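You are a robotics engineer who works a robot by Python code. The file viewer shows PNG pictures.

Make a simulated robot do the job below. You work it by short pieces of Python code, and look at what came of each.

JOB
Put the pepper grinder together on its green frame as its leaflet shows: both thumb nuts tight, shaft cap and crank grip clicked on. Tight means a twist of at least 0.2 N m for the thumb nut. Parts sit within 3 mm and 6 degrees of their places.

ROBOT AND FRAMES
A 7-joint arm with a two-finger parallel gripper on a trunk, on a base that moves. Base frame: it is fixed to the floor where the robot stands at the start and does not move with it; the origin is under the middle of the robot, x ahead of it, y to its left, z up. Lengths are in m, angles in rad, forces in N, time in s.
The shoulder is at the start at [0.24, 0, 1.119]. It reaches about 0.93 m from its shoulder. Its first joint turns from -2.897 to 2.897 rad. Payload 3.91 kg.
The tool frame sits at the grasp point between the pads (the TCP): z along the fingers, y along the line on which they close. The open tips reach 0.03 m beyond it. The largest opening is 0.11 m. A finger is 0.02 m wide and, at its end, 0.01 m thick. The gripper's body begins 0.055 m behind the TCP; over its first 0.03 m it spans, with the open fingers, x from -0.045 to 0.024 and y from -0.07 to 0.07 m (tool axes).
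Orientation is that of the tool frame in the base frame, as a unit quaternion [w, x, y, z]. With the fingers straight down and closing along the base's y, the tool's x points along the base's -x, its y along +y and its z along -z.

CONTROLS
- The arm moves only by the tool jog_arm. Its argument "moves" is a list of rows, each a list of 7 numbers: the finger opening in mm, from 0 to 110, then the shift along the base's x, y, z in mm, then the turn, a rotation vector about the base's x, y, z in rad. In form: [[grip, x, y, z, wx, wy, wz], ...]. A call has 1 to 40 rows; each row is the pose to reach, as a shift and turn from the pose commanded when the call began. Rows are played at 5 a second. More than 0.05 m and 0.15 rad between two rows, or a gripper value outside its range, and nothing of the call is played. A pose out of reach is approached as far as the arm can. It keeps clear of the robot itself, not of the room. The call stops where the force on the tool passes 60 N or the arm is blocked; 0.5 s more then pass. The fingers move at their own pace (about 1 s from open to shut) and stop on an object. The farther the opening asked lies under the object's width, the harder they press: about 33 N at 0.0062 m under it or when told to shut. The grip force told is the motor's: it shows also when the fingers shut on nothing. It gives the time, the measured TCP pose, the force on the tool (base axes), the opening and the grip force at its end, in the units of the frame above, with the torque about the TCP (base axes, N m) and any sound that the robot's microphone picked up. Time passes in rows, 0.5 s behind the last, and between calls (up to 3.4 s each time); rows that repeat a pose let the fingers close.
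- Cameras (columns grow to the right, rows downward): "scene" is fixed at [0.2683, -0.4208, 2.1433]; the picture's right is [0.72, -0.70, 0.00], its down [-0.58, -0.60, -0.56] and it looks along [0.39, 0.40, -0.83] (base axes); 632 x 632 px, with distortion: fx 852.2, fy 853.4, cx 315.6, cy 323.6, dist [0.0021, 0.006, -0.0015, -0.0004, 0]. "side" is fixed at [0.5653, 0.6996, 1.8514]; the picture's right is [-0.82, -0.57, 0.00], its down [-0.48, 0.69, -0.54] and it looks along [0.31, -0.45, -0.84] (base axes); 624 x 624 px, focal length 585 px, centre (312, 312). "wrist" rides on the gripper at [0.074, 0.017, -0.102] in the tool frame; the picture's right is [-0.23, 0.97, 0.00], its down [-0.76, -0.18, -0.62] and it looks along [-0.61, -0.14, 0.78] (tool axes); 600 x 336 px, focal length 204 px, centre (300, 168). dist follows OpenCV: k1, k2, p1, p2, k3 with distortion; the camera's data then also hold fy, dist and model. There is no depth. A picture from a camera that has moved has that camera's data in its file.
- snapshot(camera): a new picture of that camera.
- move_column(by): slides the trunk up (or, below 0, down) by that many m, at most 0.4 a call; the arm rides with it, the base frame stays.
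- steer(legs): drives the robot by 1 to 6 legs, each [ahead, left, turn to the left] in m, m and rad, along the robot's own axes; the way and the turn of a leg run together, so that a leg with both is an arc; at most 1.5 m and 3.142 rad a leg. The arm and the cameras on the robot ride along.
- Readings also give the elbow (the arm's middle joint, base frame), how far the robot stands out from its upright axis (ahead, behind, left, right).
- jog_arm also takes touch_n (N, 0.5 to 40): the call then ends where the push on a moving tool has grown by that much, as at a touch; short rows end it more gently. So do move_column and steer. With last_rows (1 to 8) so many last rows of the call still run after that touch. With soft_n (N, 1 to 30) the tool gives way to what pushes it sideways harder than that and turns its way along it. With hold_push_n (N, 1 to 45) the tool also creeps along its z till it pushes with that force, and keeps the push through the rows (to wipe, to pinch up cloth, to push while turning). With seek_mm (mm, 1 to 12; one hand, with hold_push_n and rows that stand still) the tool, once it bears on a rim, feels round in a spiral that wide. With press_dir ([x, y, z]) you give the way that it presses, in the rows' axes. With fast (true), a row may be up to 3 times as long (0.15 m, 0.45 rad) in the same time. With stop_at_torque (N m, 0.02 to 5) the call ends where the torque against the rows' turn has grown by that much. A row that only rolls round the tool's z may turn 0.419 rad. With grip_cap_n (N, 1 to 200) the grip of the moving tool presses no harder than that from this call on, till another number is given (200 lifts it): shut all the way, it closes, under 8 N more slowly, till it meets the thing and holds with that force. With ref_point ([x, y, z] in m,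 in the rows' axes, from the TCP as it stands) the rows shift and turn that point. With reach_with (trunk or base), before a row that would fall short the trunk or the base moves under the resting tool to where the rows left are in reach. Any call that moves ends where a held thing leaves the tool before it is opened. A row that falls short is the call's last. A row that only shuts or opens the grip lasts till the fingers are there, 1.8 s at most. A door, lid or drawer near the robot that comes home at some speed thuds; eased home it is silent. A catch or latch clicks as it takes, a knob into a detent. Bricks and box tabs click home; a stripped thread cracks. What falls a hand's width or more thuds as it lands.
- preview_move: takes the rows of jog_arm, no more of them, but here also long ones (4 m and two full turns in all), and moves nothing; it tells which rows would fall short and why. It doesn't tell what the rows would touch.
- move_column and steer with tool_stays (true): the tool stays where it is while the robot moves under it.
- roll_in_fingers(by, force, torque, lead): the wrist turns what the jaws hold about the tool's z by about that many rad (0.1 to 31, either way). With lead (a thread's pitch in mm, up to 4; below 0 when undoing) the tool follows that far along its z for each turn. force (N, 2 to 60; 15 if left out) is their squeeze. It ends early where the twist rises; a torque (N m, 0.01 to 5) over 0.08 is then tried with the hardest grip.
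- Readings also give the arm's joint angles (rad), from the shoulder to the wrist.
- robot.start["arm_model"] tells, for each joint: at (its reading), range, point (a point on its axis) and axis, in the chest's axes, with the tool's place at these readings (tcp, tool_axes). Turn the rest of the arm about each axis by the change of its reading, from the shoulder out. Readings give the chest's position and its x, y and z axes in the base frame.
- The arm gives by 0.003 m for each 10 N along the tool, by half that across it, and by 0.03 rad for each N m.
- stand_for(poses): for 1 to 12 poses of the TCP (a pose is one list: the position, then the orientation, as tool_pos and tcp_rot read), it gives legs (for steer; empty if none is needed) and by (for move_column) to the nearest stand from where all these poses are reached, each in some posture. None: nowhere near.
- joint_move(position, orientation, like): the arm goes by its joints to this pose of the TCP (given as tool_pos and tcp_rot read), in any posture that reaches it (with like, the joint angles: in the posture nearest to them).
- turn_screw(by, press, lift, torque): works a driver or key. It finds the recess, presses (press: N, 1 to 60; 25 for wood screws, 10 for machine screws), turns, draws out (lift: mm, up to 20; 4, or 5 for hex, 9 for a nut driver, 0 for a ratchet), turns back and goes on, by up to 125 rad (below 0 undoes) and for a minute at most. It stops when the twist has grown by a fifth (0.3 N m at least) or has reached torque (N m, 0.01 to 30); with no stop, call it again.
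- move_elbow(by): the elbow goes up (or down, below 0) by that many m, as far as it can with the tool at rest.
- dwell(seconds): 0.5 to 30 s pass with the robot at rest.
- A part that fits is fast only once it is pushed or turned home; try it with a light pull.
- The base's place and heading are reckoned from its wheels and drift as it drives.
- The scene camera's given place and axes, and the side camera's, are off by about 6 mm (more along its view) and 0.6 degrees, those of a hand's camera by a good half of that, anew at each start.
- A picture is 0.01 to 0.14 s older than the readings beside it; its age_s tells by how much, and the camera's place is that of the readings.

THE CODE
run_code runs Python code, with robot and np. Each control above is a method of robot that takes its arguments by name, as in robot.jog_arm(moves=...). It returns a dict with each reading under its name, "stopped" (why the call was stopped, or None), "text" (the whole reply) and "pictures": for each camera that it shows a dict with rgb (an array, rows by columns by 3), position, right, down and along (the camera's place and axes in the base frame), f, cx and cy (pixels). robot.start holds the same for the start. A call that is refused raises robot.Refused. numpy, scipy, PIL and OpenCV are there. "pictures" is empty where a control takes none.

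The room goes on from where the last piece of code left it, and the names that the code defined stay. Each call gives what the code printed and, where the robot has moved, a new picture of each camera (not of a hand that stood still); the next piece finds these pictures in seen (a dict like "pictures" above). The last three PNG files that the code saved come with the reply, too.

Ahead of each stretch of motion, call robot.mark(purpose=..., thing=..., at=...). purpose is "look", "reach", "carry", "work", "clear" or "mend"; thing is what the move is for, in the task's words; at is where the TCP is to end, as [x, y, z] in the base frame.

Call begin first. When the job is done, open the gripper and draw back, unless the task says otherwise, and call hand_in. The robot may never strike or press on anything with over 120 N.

Request:
begin()

```text
The code runs in /workdir/runs/start0.
time: 0.0
tool_pos: [0.4887, -0.1778, 1.185]
tcp_rot: [0.0, 0.001, 1.0, 0.0]
contact_force: [0.0, 0.0, 0.2]
torque: [0.0, -0.05, -0.02]
width: 0.1101
gripper_force: 0.1
joint angles: [-0.646, 1.998, 0.949, 2.138, 0.862, 1.796, 1.428]
elbow: [0.5102, 0.1686, 1.2875]
trunk travel left (down, up): [-0.634, 0.049]
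robot x, y, heading: [0.0005, -0.0003, 0.0]
stands out: [0.582, 0.34, 0.34, 0.34]
chest position: [0.1406, -0.0003, 1.119]
chest axes: [[1.0, 0.0, 0.0], [0.0, 1.0, 0.0], [0.0, 0.0, 1.0]]
at 0 s; pictures: scene, wrist, side
```

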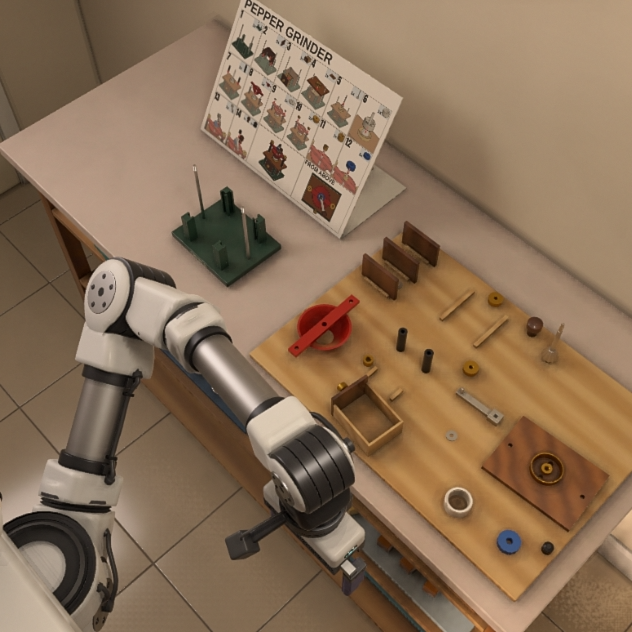

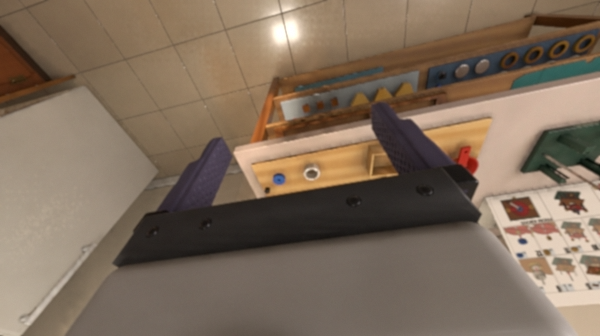

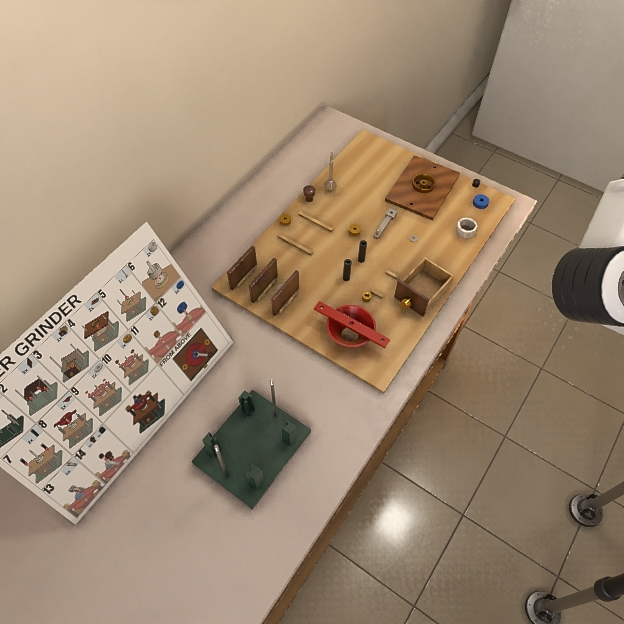

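```python
import numpy as np, cv2, os
from PIL import Image
print(os.getcwd())
S=robot.start
print(S.keys())
for k,v in S['pictures'].items():
    print(k,{a:(b if a!='rgb' else b.shape) for a,b in v.items()})
print(S['arm_model'])
def crop(img,box,s,name):
    x0,y0,x1,y1=box
    im=Image.fromarray(img[y0:y1,x0:x1]).resize(((x1-x0)*s,(y1-y0)*s),Image.LANCZOS)
    im.save(name)
crop(S['pictures']['scene']['rgb'],(190,0,420,240),5,'a.png')
crop(S['pictures']['side']['rgb'],(0,215,240,530),4,'b.png')
```

```text
/workdir/runs/start0
dict_keys(['stopped', 'text', 'time', 'tool_pos', 'tcp_rot', 'contact_force', 'torque', 'width', 'gripper_force', 'joint angles', 'elbow', 'trunk travel left (down, up)', 'robot x, y, heading', 'stands out', 'chest position', 'chest axes', 'pictures', 'arm_model'])
scene {'position': array([ 0.2683, -0.4208,  2.1433]), 'right': array([ 0.7187, -0.6953,  0.    ]), 'down': array([-0.5764, -0.5958, -0.5593]), 'along': array([ 0.3889,  0.4019, -0.829 ]), 'f': 852.2, 'cx': 315.6, 'cy': 323.6, 'fy': 853.4, 'dist': array([ 0.0021,  0.006 , -0.0015, -0.0004,  0.    ]), 'model': 'radial', 'age_s': 0.045, 'rgb': (632, 632, 3)}
wrist {'position': array([ 0.4155, -0.1602,  1.2869]), 'right': array([0.2265, 0.974 , 0.0017]), 'down': array([ 0.7616, -0.1782,  0.6231]), 'along': array([ 0.6071, -0.1398, -0.7822]), 'f': 204.0, 'cx': 300.0, 'cy': 168.0, 'age_s': 0.049, 'rgb': (336, 600, 3)}
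side {'position': array([0.5653, 0.6996, 1.8514]), 'right': array([-0.8212, -0.5706,  0.    ]), 'down': array([-0.4795,  0.6901, -0.542 ]), 'along': array([ 0.3093, -0.4451, -0.8403]), 'f': 584.7, 'cx': 312.0, 'cy': 312.0, 'age_s': 0.094, 'rgb': (624, 624, 3)}
{'at': [-0.64612, 1.99893, 0.94981, 2.1375, 0.86202, 1.79612, 1.4275], 'range': [[-2.86234, 2.86234], [-1.15192, 2.16421], [-2.56563, 2.56563], [0.03491, 2.56563], [-2.86234, 2.86234], [-2.00713, 2.00713], [-3.00197, 3.00197]], 'point': [[0.1, 0.0, 0.1], [0.1, 0.0, 0.0], [0.1784, 0.0592, 0.0448], [0.3719, 0.1692, 0.1681], [0.3831, 0.0593, 0.2163], [0.349, -0.1769, 0.271], [0.349, -0.1769, 0.201]], 'axis': [[0.0, 0.0, -1.0], [0.6021, -0.7984, 0.0], [0.7263, 0.5478, 0.4152], [0.6199, -0.2611, -0.7399], [-0.1394, -0.9646, 0.2237], [0.9897, -0.1431, -0.0001], [-0.0001, -0.0002, -1.0]], 'slides': [False, False, False, False, False, False, False], 'tcp': [0.349, -0.1769, 0.066], 'tool_axes': [[-1.0, 0.0003, 0.0001], [0.0003, 1.0, -0.0002], [-0.0001, -0.0002, -1.0]]}
at 0 s; pictures: a.png, b.png
```

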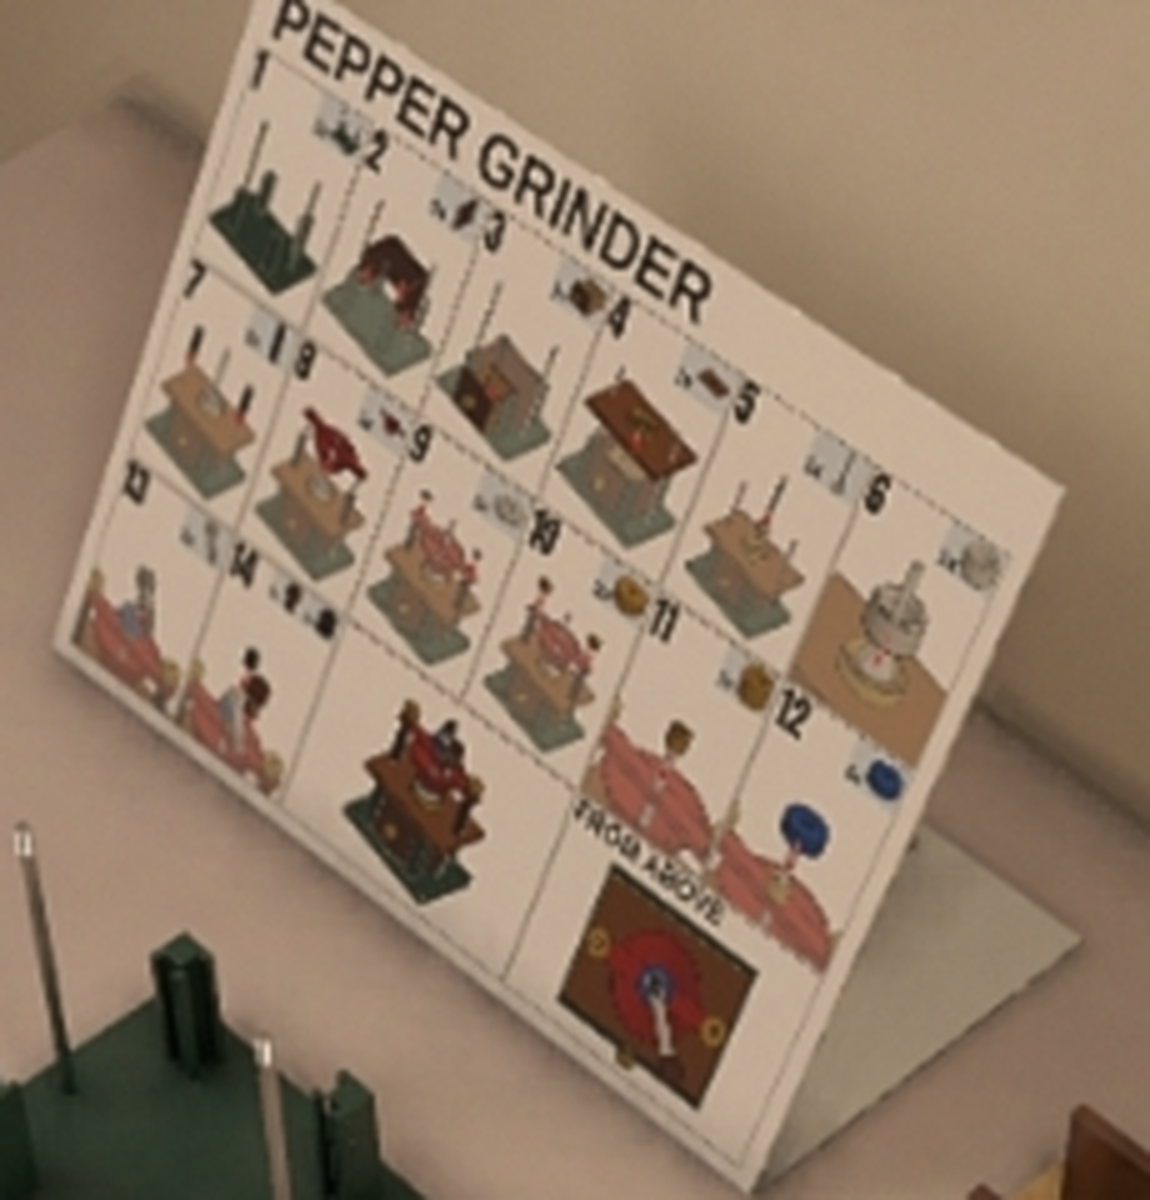

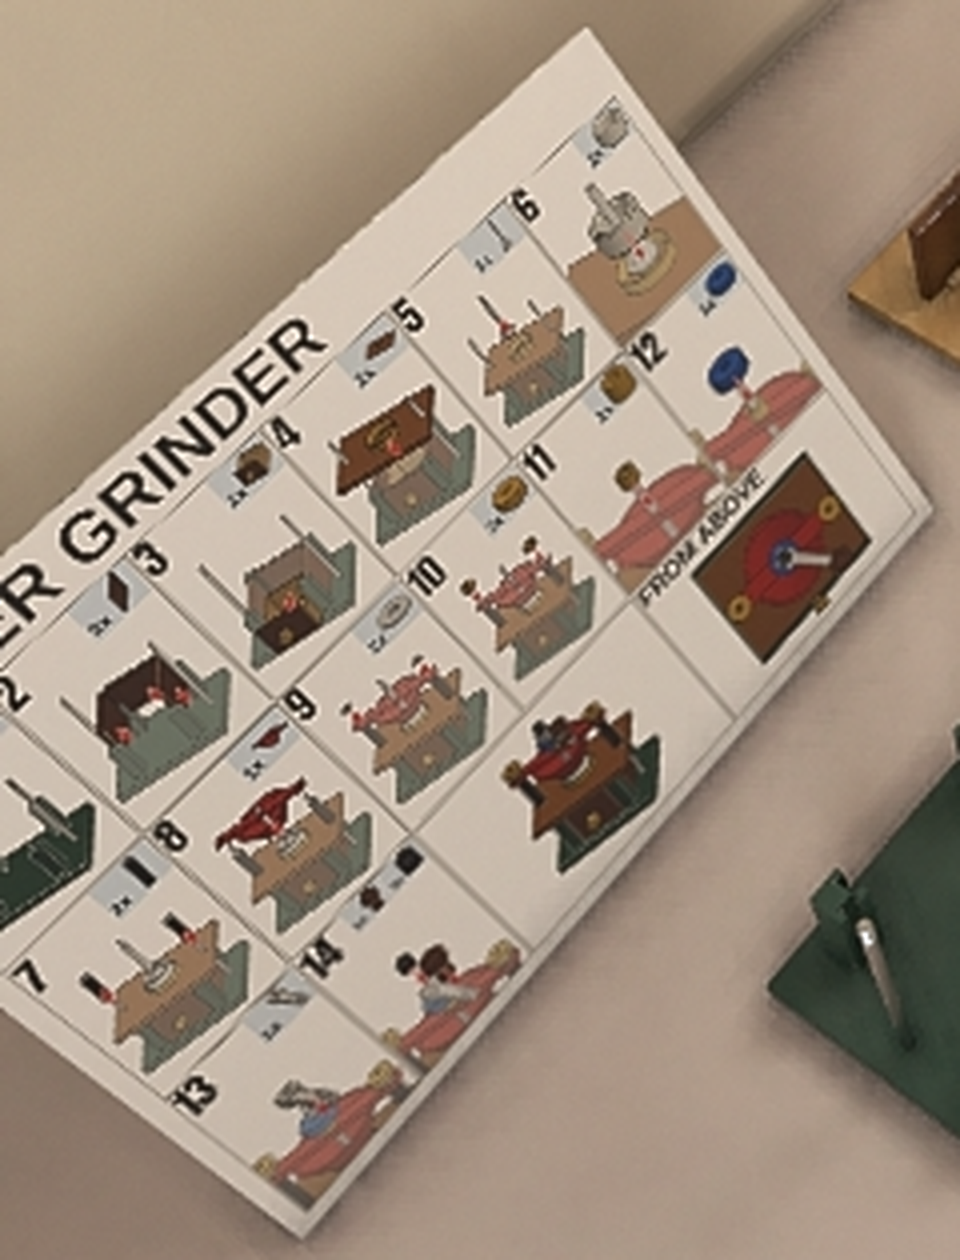

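```python
crop(S['pictures']['scene']['rgb'],(270,200,632,610),3,'a.png')
crop(S['pictures']['side']['rgb'],(200,110,540,400),4,'b.png')
crop(S['pictures']['side']['rgb'],(180,365,330,515),7,'c.png')
```

```text
at 0 s; pictures: a.png, b.png, c.png
```

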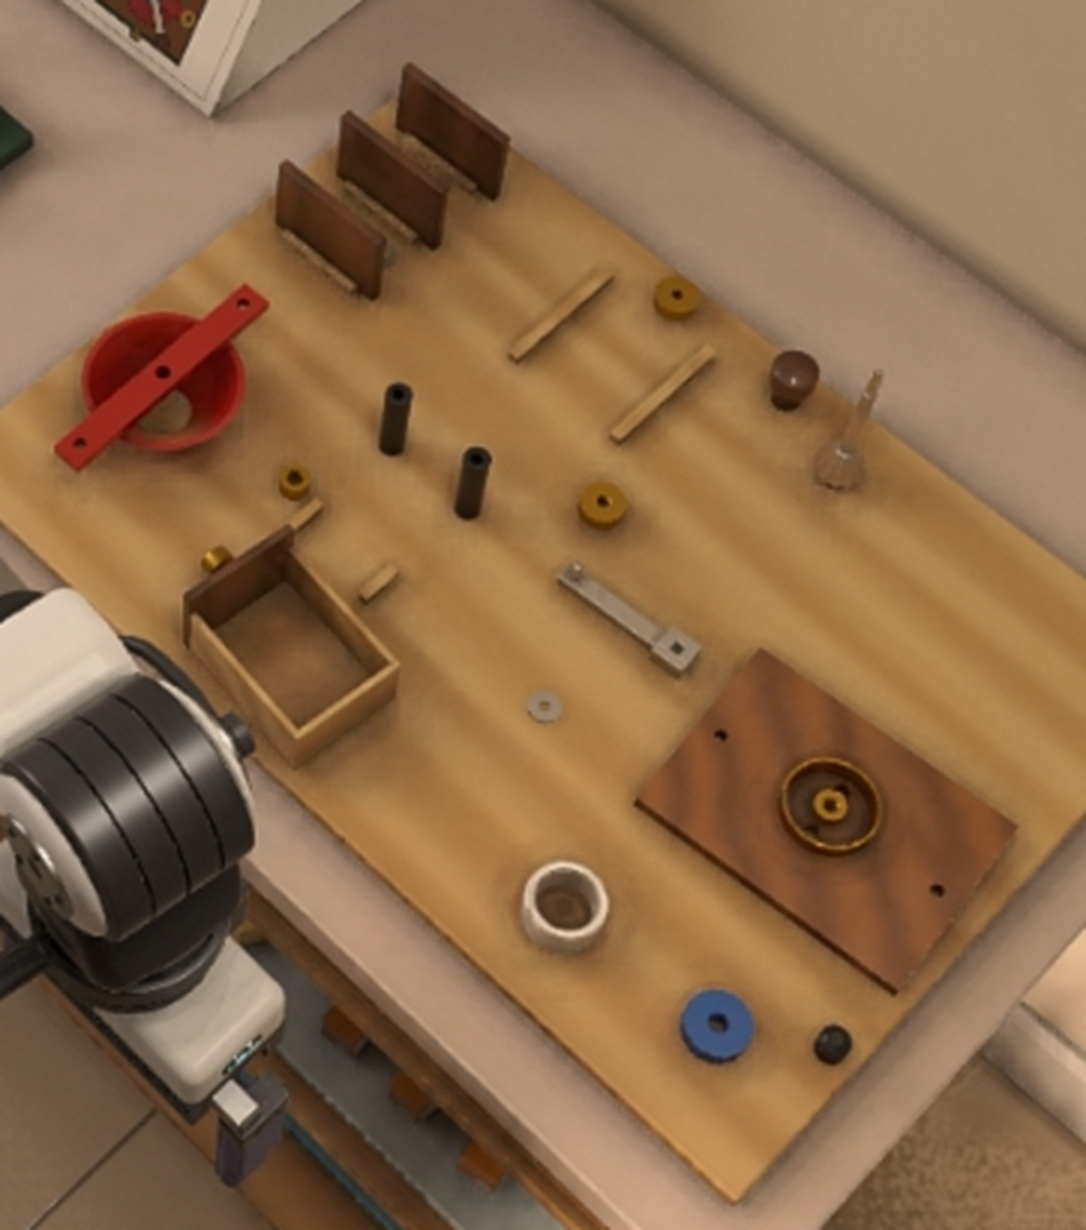

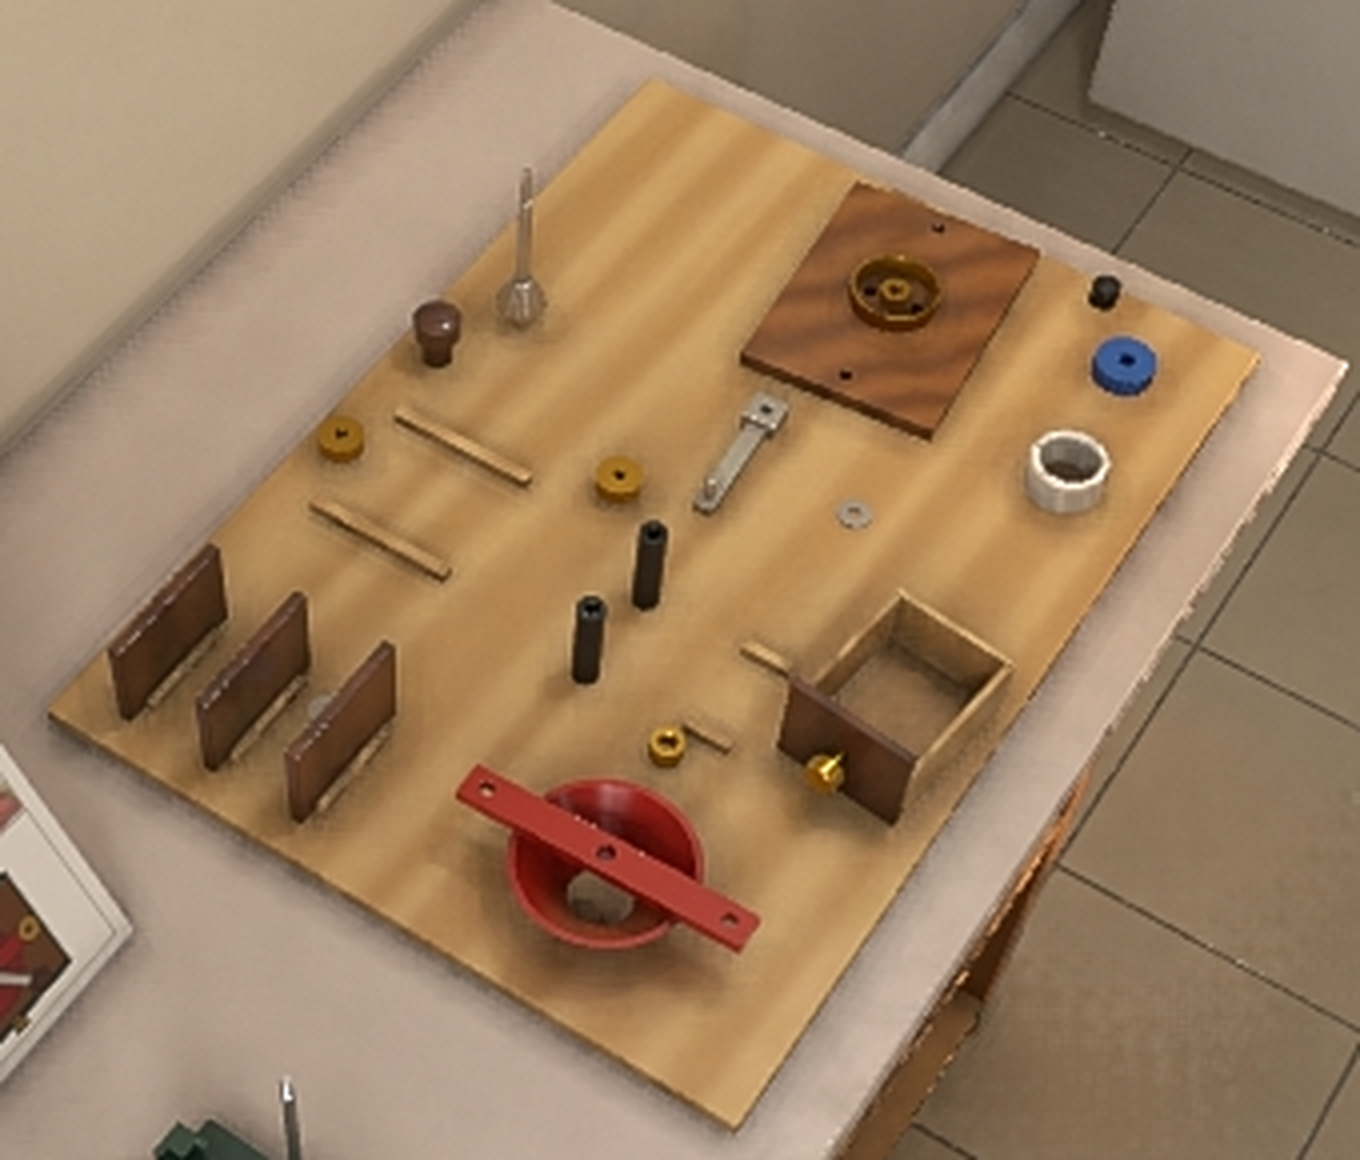

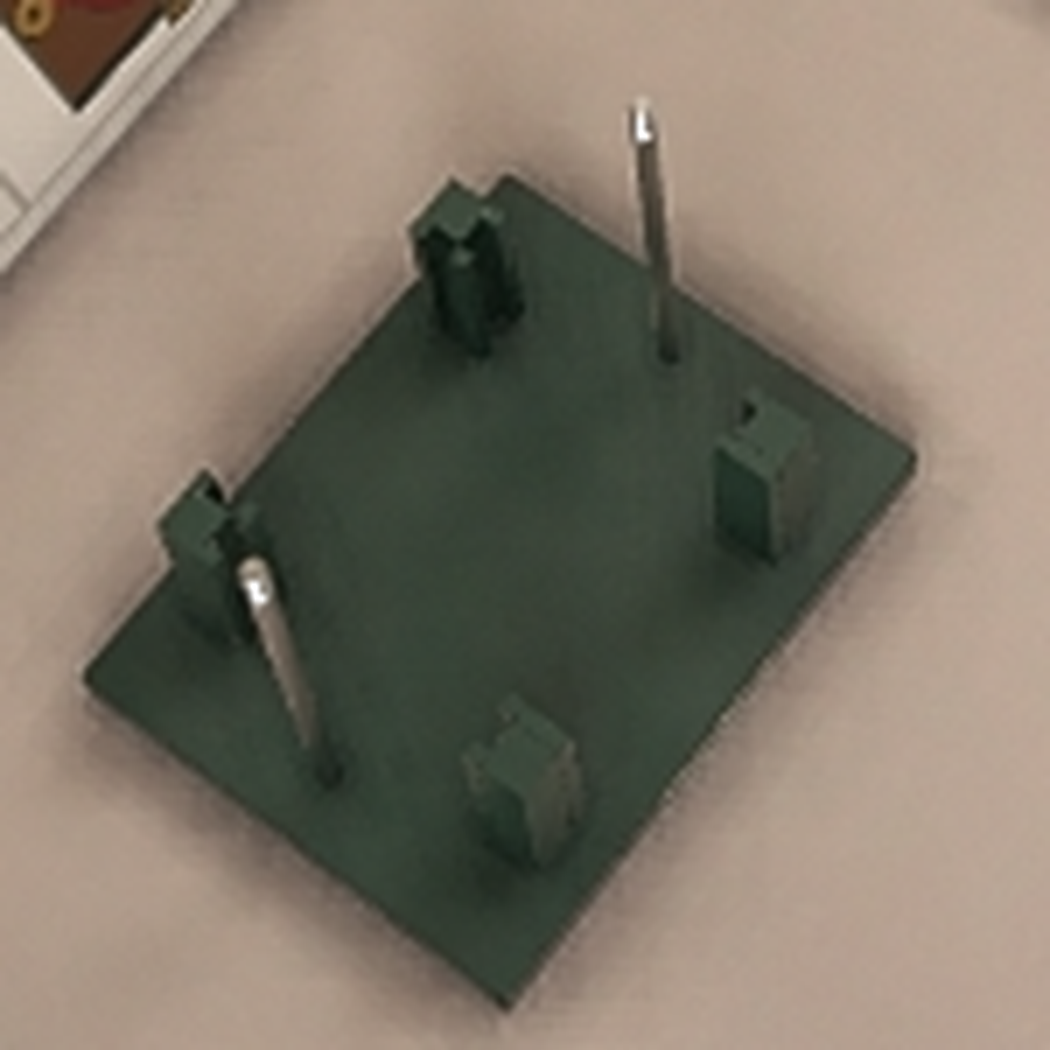

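```python
def avg(cam,n=6):
    ims=[]
    for i in range(n):
        r=robot.snapshot(camera=cam)
        ims.append(r['pictures'][cam]['rgb'].astype(float))
    p=dict(r['pictures'][cam]); 
    print(cam,'noise',np.std(ims[0]-ims[1]), r.get('time'))
    p['rgb']=np.mean(ims,0).round().astype(np.uint8)
    return p
P0={c:avg(c,4) for c in ['scene','side']}
def rect(img,src,W,H,name):
    M=cv2.getPerspectiveTransform(np.float32(src),np.float32([[0,0],[W,0],[W,H],[0,H]]))
    o=cv2.warpPerspective(img,M,(W,H),flags=cv2.INTER_LANCZOS4)
    Image.fromarray(o).save(name); return o
a=rect(P0['scene']['rgb'],[[243,-5],[403,97.5],[340.5,238.5],[200.5,129]],1500,1100,'a.png')
```

```text
scene noise 1.0816803185208048 None
side noise 1.186698719489837 None
at 0 s; pictures: a.png
```

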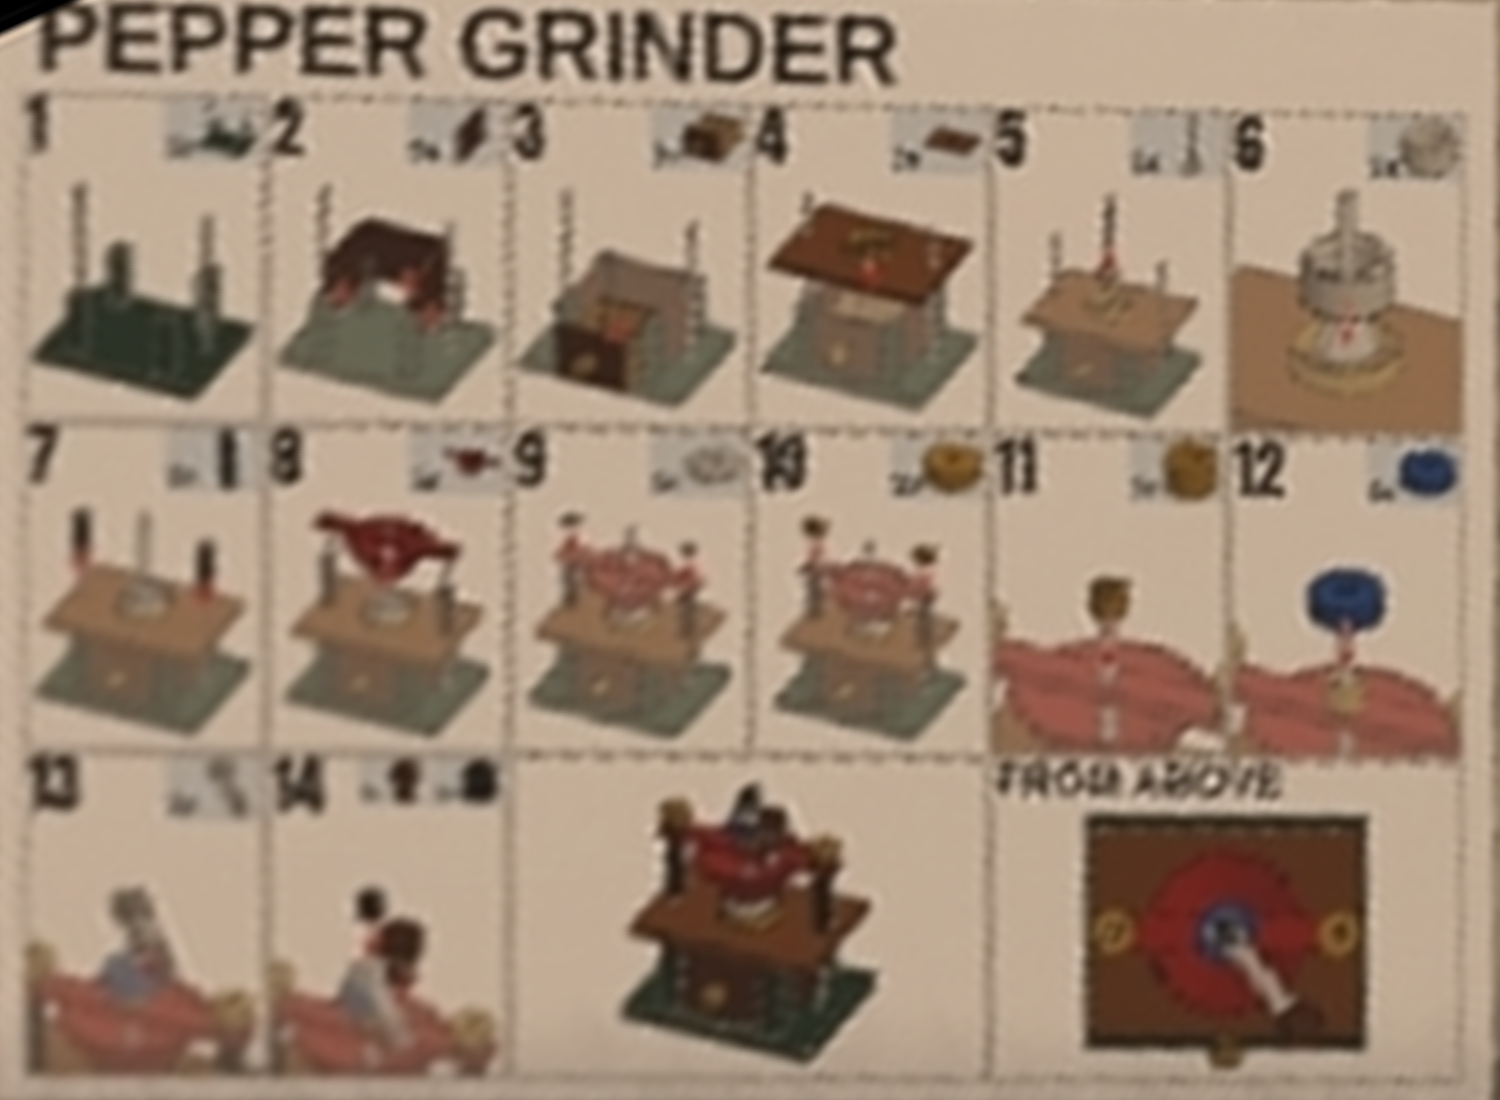

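```python
# side view: corners TL unknown (out of image). use homography from interior points
src=np.float32([[146.5,222],[233,342.5],[76,524.5]])
# use correspondences between rectified scene and side
sp=np.float32([[146.5,222.0],[233,342.5],[76,524.5],[0.5,457.5]])
dp=np.float32([[1500,0],[1500,1100],[0,1100],[25,425+8]])
M=cv2.getPerspectiveTransform(sp,dp)
o=cv2.warpPerspective(P0['side']['rgb'],M,(1500,1100),flags=cv2.INTER_LANCZOS4)
Image.fromarray(o).save('a.png')
crop(P0['scene']['rgb'],(160,155,295,295),8,'b.png')
```

```text
at 0 s; pictures: a.png, b.png
```

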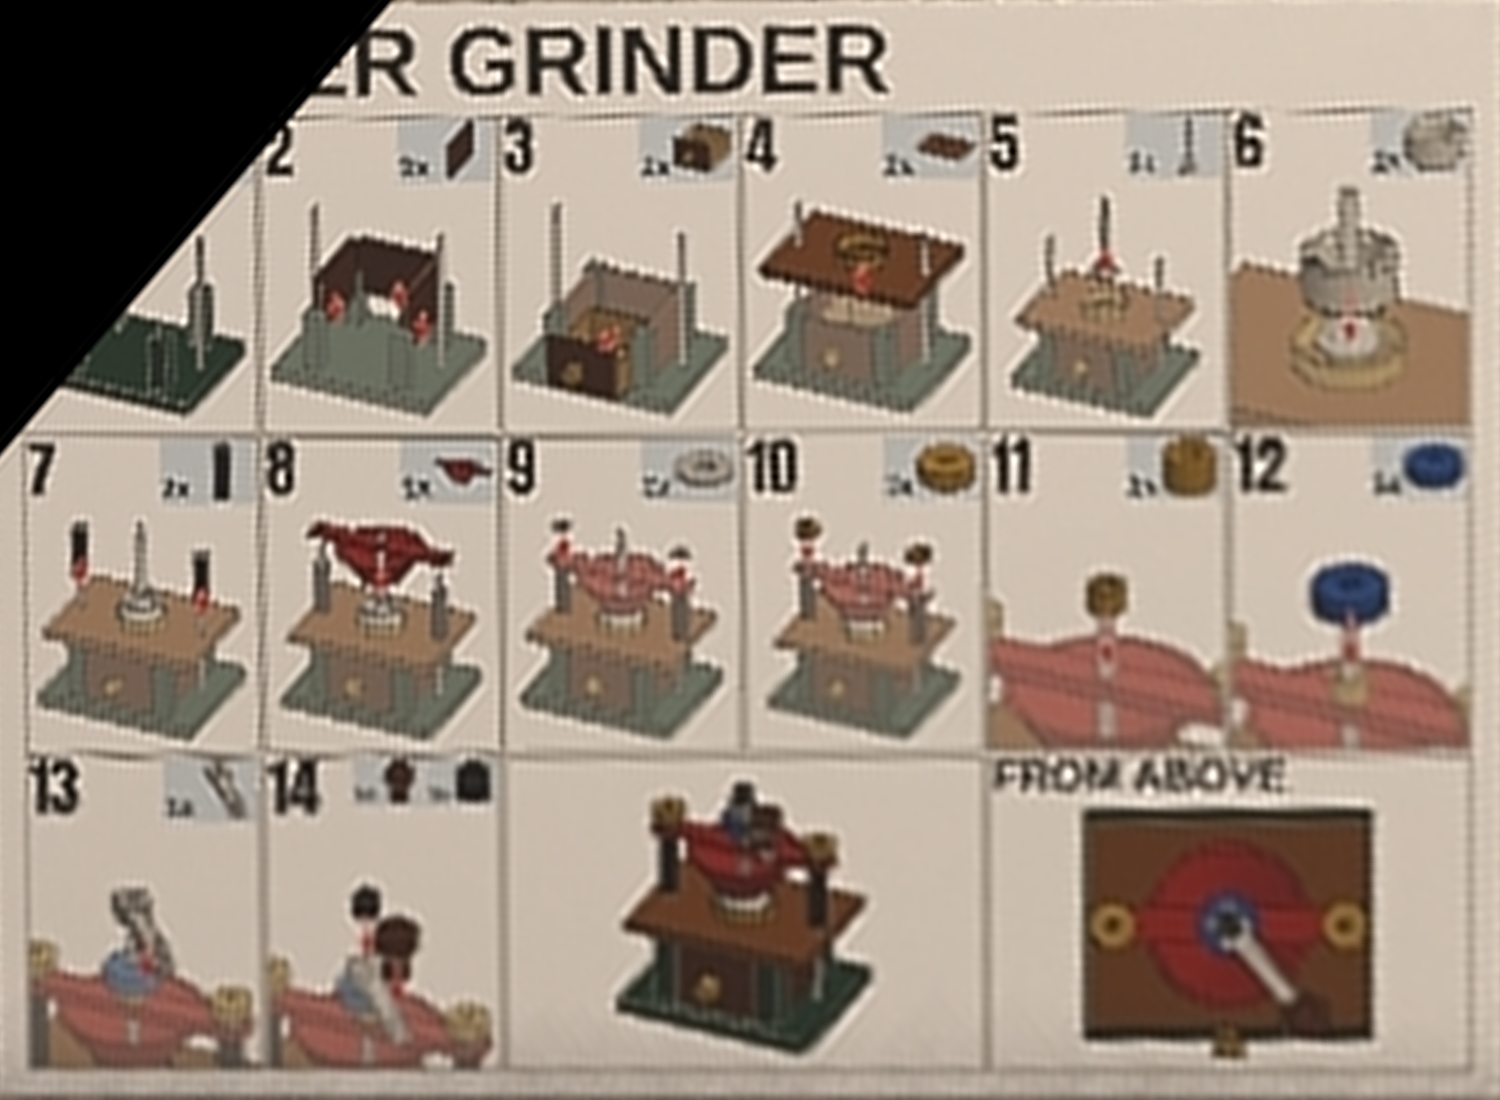

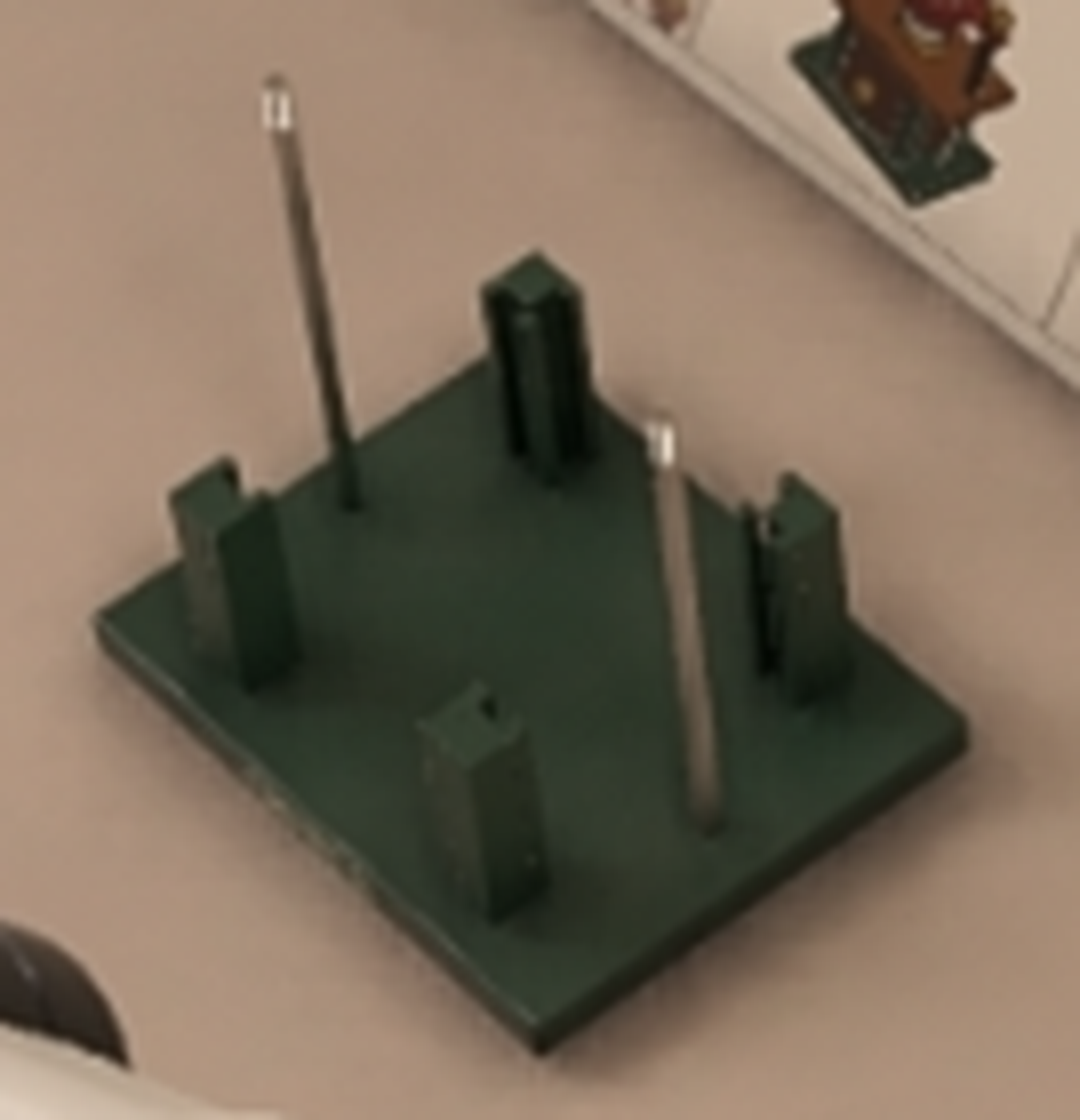

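```python
from scipy.spatial.transform import Rotation as Rot
from scipy.optimize import least_squares
def camR(p): 
    R=np.array([p['right'],p['down'],p['along']],float)
    u,s,vt=np.linalg.svd(R); return u@vt
def proj(p,X):
    X=np.atleast_2d(np.asarray(X,float))
    c=(X-np.asarray(p['position']))@camR(p).T
    x=c[:,0]/c[:,2]; y=c[:,1]/c[:,2]
    if 'dist' in p:
        k1,k2,p1,p2,k3=p['dist']; r2=x*x+y*y
        f=1+k1*r2+k2*r2**2+k3*r2**3
        x,y=x*f+2*p1*x*y+p2*(r2+2*x*x), y*f+p1*(r2+2*y*y)+2*p2*x*y
    return np.stack([p['f']*x+p['cx'],p.get('fy',p['f'])*y+p['cy']],1)
def ray(p,uv):
    x=(uv[0]-p['cx'])/p['f']; y=(uv[1]-p['cy'])/p.get('fy',p['f'])
    if 'dist' in p:
        k1,k2,p1,p2,k3=p['dist']; x0,y0=x,y
        for i in range(8):
            r2=x*x+y*y; f=1+k1*r2+k2*r2**2+k3*r2**3
            x,y=(x0-(2*p1*x*y+p2*(r2+2*x*x)))/f,(y0-(p1*(r2+2*y*y)+2*p2*x*y))/f
    d=camR(p).T@np.array([x,y,1.]); return np.asarray(p['position'],float),d/np.linalg.norm(d)
def tri(obs):
    A=np.zeros((3,3));b=np.zeros(3);rs=[]
    for p,uv in obs:
        o,d=ray(p,uv);M=np.eye(3)-np.outer(d,d);A+=M;b+=M@o;rs.append((o,M))
    X=np.linalg.solve(A,b)
    return X,[round(float(np.linalg.norm(M@(X-o)))*1000,1) for o,M in rs]
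def onz(p,uv,z):
    o,d=ray(p,uv); return o+d*(z-o[2])/d[2]
np.set_printoptions(precision=4,suppress=True,linewidth=160)
# continuous coords: pixel i spans i..i+1
sc=lambda u,v:(270+u/3,200+v/3)
sd=lambda u,v:(200+u/4,110+v/4)
sc2=lambda u,v:(160+u/8,155+v/8)
sd2=lambda u,v:(180+u/7,365+v/7)
pts={'deckh1':(sc(721,735),sd(846,375)),'deckh2':(sc(937,890),sd(938,228)),'deckc':(sc(830,804),sd(897,289)),
'blue':(sc(718,1022),sd(1127,360)),'cap':(sc(834,1040),sd(1105,286)),'ring':(sc(566,899),sd(1069,456)),
'washer1':(sc(545,706),sd(854,514)),'crankhole':(sc(677,649),sd(766,410)),'crankpin':(sc(576,570),sd(710,484)),
'nutA':(sc(603,501),sd(619,475)),'nutB':(sc(677,294),sd(341,433)),'grip':(sc(796,370),sd(437,316)),'shafttop':(sc(878,373),sd(528,170)),
'sp1':(sc(399,392),sd(591,606)),'sp2':(sc(477,457),sd(653,530)),'bush':(sc(295,477),sd(667,740)),
'hopc':(sc(163,372),sd(606,852)),'hop1':(sc(243,303),sd(487,790)),'hop2':(sc(80,443),sd(730,918)),
'knob':(sc(215,560),sd(824,775)),'board_c':(sc(737,1200),sd(1259,354)),
'rodL':(sc2(277,82),sd2(254,568)),'rodR':(sc2(659,425),sd2(641,103)),'rodLb':(sc2(351,503),sd2(328,775)),'rodRb':(sc2(708,825),sd2(668,355)),
'fFL':(sc2(97,618),sd2(506,1003)),'fFR':(sc2(540,1030),sd2(914,455)),'fBR':(sc2(967,722),sd2(508,175))}
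for k,(a,b) in pts.items():
    print(k,*tri([(P0['scene'],a),(P0['side'],b)]))
```

```text
deckh1 [ 0.9196 -0.1979  0.8659] [9.9, 9.9]
deckh2 [ 0.9326 -0.3342  0.8646] [8.8, 8.8]
deckc [ 0.9252 -0.2658  0.8749] [9.6, 9.6]
blue [ 0.7919 -0.2987  0.8665] [9.0, 9.0]
cap [ 0.8281 -0.3461  0.8654] [8.3, 8.3]
ring [ 0.7829 -0.2029  0.8781] [8.0, 8.0]
washer1 [ 0.8675 -0.117   0.8577] [9.9, 9.9]
crankhole [ 0.943  -0.1477  0.8671] [9.8, 9.8]
crankpin [ 0.9377 -0.0773  0.874 ] [9.5, 9.5]
nutA [ 0.9846 -0.0575  0.8705] [10.5, 10.5]
nutB [1.1288 0.0055 0.8715] [10.9, 10.9]
grip [ 1.1253 -0.0843  0.8891] [10.0, 10.0]
shafttop [ 1.1015 -0.1385  0.9688] [9.5, 9.5]
sp1 [0.9308 0.0586 0.9155] [10.5, 10.5]
sp2 [ 0.931  -0.0017  0.9148] [9.9, 9.9]
bush [0.8688 0.0785 0.8703] [10.2, 10.2]
hopc [0.8496 0.17   0.9015] [10.7, 10.7]
hop1 [0.9178 0.1722 0.9006] [11.6, 11.6]
hop2 [0.7814 0.1681 0.9022] [10.3, 10.3]
knob [0.7879 0.0645 0.8899] [10.1, 10.1]
board_c [ 0.7335 -0.3615  0.8516] [8.4, 8.4]
rodL [0.8677 0.5288 1.0142] [12.3, 12.3]
rodR [0.8655 0.3932 1.0107] [10.6, 10.6]
rodLb [0.8694 0.5295 0.8687] [12.0, 12.0]
rodRb [0.867  0.3946 0.8668] [11.7, 11.7]
fFL [0.802  0.5469 0.8662] [12.9, 12.9]
fFR [0.8004 0.3794 0.863 ] [11.8, 11.8]
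fBR [0.934  0.3766 0.8631] [12.1, 12.1]
at 0 s; pictures: none, as the robot has not moved
```

```python
def adj(p,d):
    q=dict(p); R=camR(p)@Rot.from_rotvec(d[3:6]).as_matrix().T
    q['position']=np.asarray(p['position'])+d[:3]; q['right'],q['down'],q['along']=R; return q
names=list(pts)
X0=np.array([tri([(P0['scene'],pts[k][0]),(P0['side'],pts[k][1])])[0] for k in names])
ua=np.array([pts[k][0] for k in names]);ub=np.array([pts[k][1] for k in names])
ix={k:i for i,k in enumerate(names)}
def res(v):
    a=adj(P0['scene'],v[:6]);b=adj(P0['side'],v[6:12]);X=v[12:].reshape(-1,3)
    r=[(proj(a,X)-ua).ravel()/0.4,(proj(b,X)-ub).ravel()/0.4,v[:3]/.005,v[3:6]/.007,v[6:9]/.005,v[9:12]/.007]
    for g in [['nutA','nutB'],['sp1','sp2'],['hopc','hop1','hop2'],['deckh1','deckh2'],['rodL','rodR'],['fFL','fFR','fBR']]:
        z=X[[ix[k] for k in g],2]; r.append((z-z.mean())/0.0005)
    return np.concatenate(r)
s=least_squares(res,np.r_[np.zeros(12),X0.ravel()],loss='soft_l1')
print(s.x[:12],np.sqrt(np.mean(s.fun**2)))
for k,x in zip(names,s.x[12:].reshape(-1,3)): print(k,x)
CA=adj(P0['scene'],s.x[:6]);CB=adj(P0['side'],s.x[6:12])
for uv in [(537,202),(400,420),(263,622)]: print('edge',onz(CB,uv,0.85))
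for uv in [(0,147),(100,254),(520,631),(220,20)]: print('edge',onz(CA,uv,0.85))
def quat(yaw,R=None):
    R0=np.array([[-1,0,0],[0,1,0],[0,0,-1.]])
    q=Rot.from_matrix(Rot.from_rotvec([0,0,yaw]).as_matrix()@R0 if R is None else R).as_quat(); return [q[3],q[0],q[1],q[2]]
poses=[[1.13,0.0,0.89]+quat(0),[1.11,0.17,0.93]+quat(1.57),[0.83,-0.35,0.89]+quat(0),[0.87,0.53,1.08]+quat(0),[0.87,0.50,0.93]+quat(0),[0.78,0.02,0.90]+quat(0),[1.10,-0.14,1.0]+quat(0),[0.74,0.46,0.92]+quat(0)]
print(robot.stand_for(poses=poses))
```

```text
[-0.0016  0.0006  0.0005 -0.0049  0.0099  0.0072  0.0016 -0.0006 -0.0005 -0.0016 -0.0007 -0.0013] 0.39568861205975
deckh1 [ 0.913  -0.2001  0.8617]
deckh2 [ 0.9258 -0.3362  0.8616]
deckc [ 0.9187 -0.2679  0.8714]
blue [ 0.7856 -0.3019  0.8624]
cap [ 0.8217 -0.3489  0.8617]
ring [ 0.776  -0.2059  0.8734]
washer1 [ 0.8607 -0.1196  0.853 ]
crankhole [ 0.936  -0.1497  0.863 ]
crankpin [ 0.9304 -0.0792  0.8696]
nutA [ 0.977  -0.0592  0.867 ]
nutB [1.1207 0.0047 0.8672]
grip [ 1.1169 -0.0849  0.8859]
shafttop [ 1.0936 -0.1387  0.966 ]
sp1 [0.9235 0.0568 0.9105]
sp2 [ 0.9237 -0.0035  0.9104]
bush [0.8614 0.0762 0.8646]
hopc [0.8423 0.1678 0.8953]
hop1 [0.9102 0.1703 0.8952]
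hop2 [0.7741 0.1655 0.8953]
knob [0.7808 0.0617 0.8839]
board_c [ 0.7274 -0.3653  0.8475]
rodL [0.8603 0.5279 1.0052]
rodR [0.8577 0.3918 1.005 ]
rodLb [0.8617 0.5283 0.8591]
rodRb [0.8593 0.3928 0.8586]
fFL [0.7942 0.5459 0.8549]
fFR [0.7925 0.3773 0.8548]
fBR [0.9262 0.375  0.855 ]
edge [ 0.6796 -0.3816  0.85  ]
edge [0.6705 0.2675 0.85  ]
edge [0.6775 0.6694 0.85  ]
edge [0.6792 0.9822 0.85  ]
edge [0.6633 0.6033 0.85  ]
edge [ 0.696  -0.3983  0.85  ]
edge [1.283  0.9808 0.85  ]
{'stopped': None, 'text': 'legs: [[0.3, 0.15, 0.0]]\nby: 0.0', 'legs': [[0.3, 0.15, 0.0]], 'by': 0.0, 'pictures': {}}
at 0 s; pictures: scene, wrist, side
```

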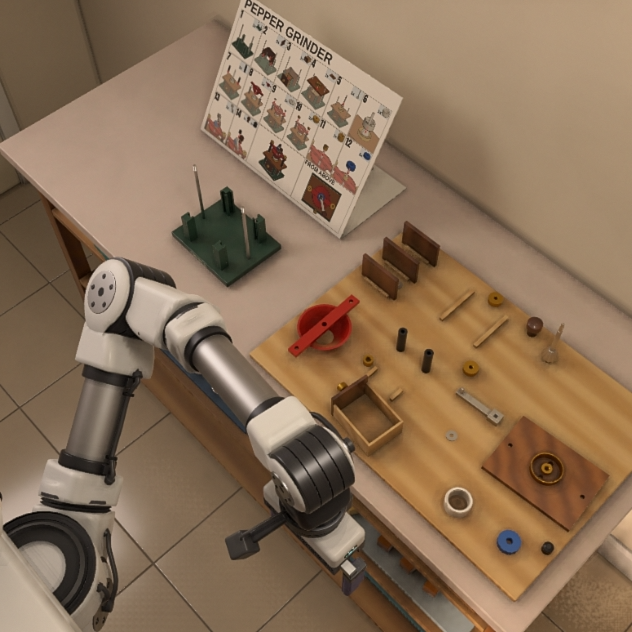

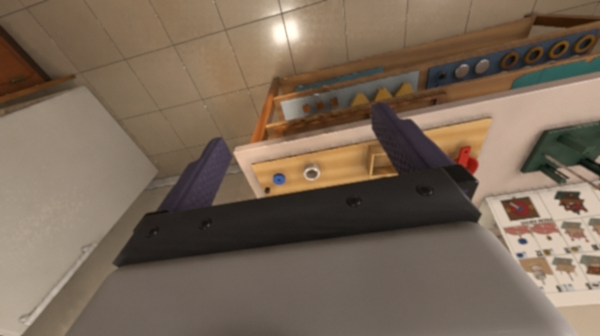

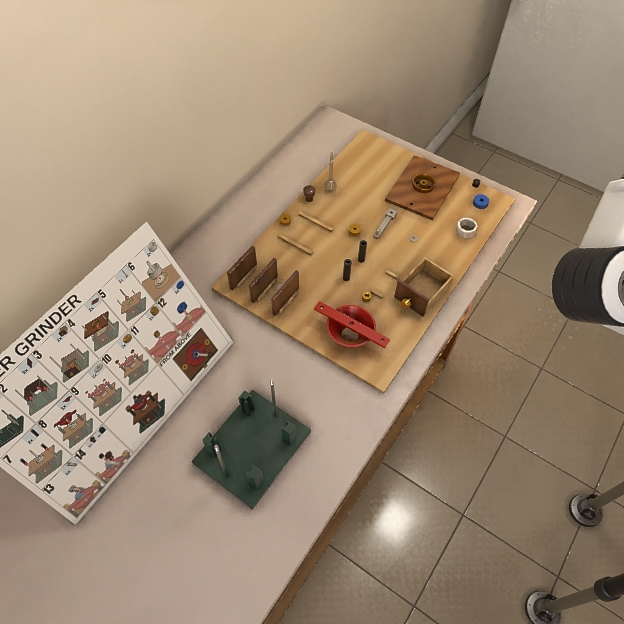

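```python
crop(P0['scene']['rgb'],(215,440,385,610),6,'a.png')
crop(P0['scene']['rgb'],(350,210,450,310),10,'b.png')
crop(P0['side']['rgb'],(215,235,315,325),10,'c.png')
```

```text
at 0 s; pictures: a.png, b.png, c.png
```

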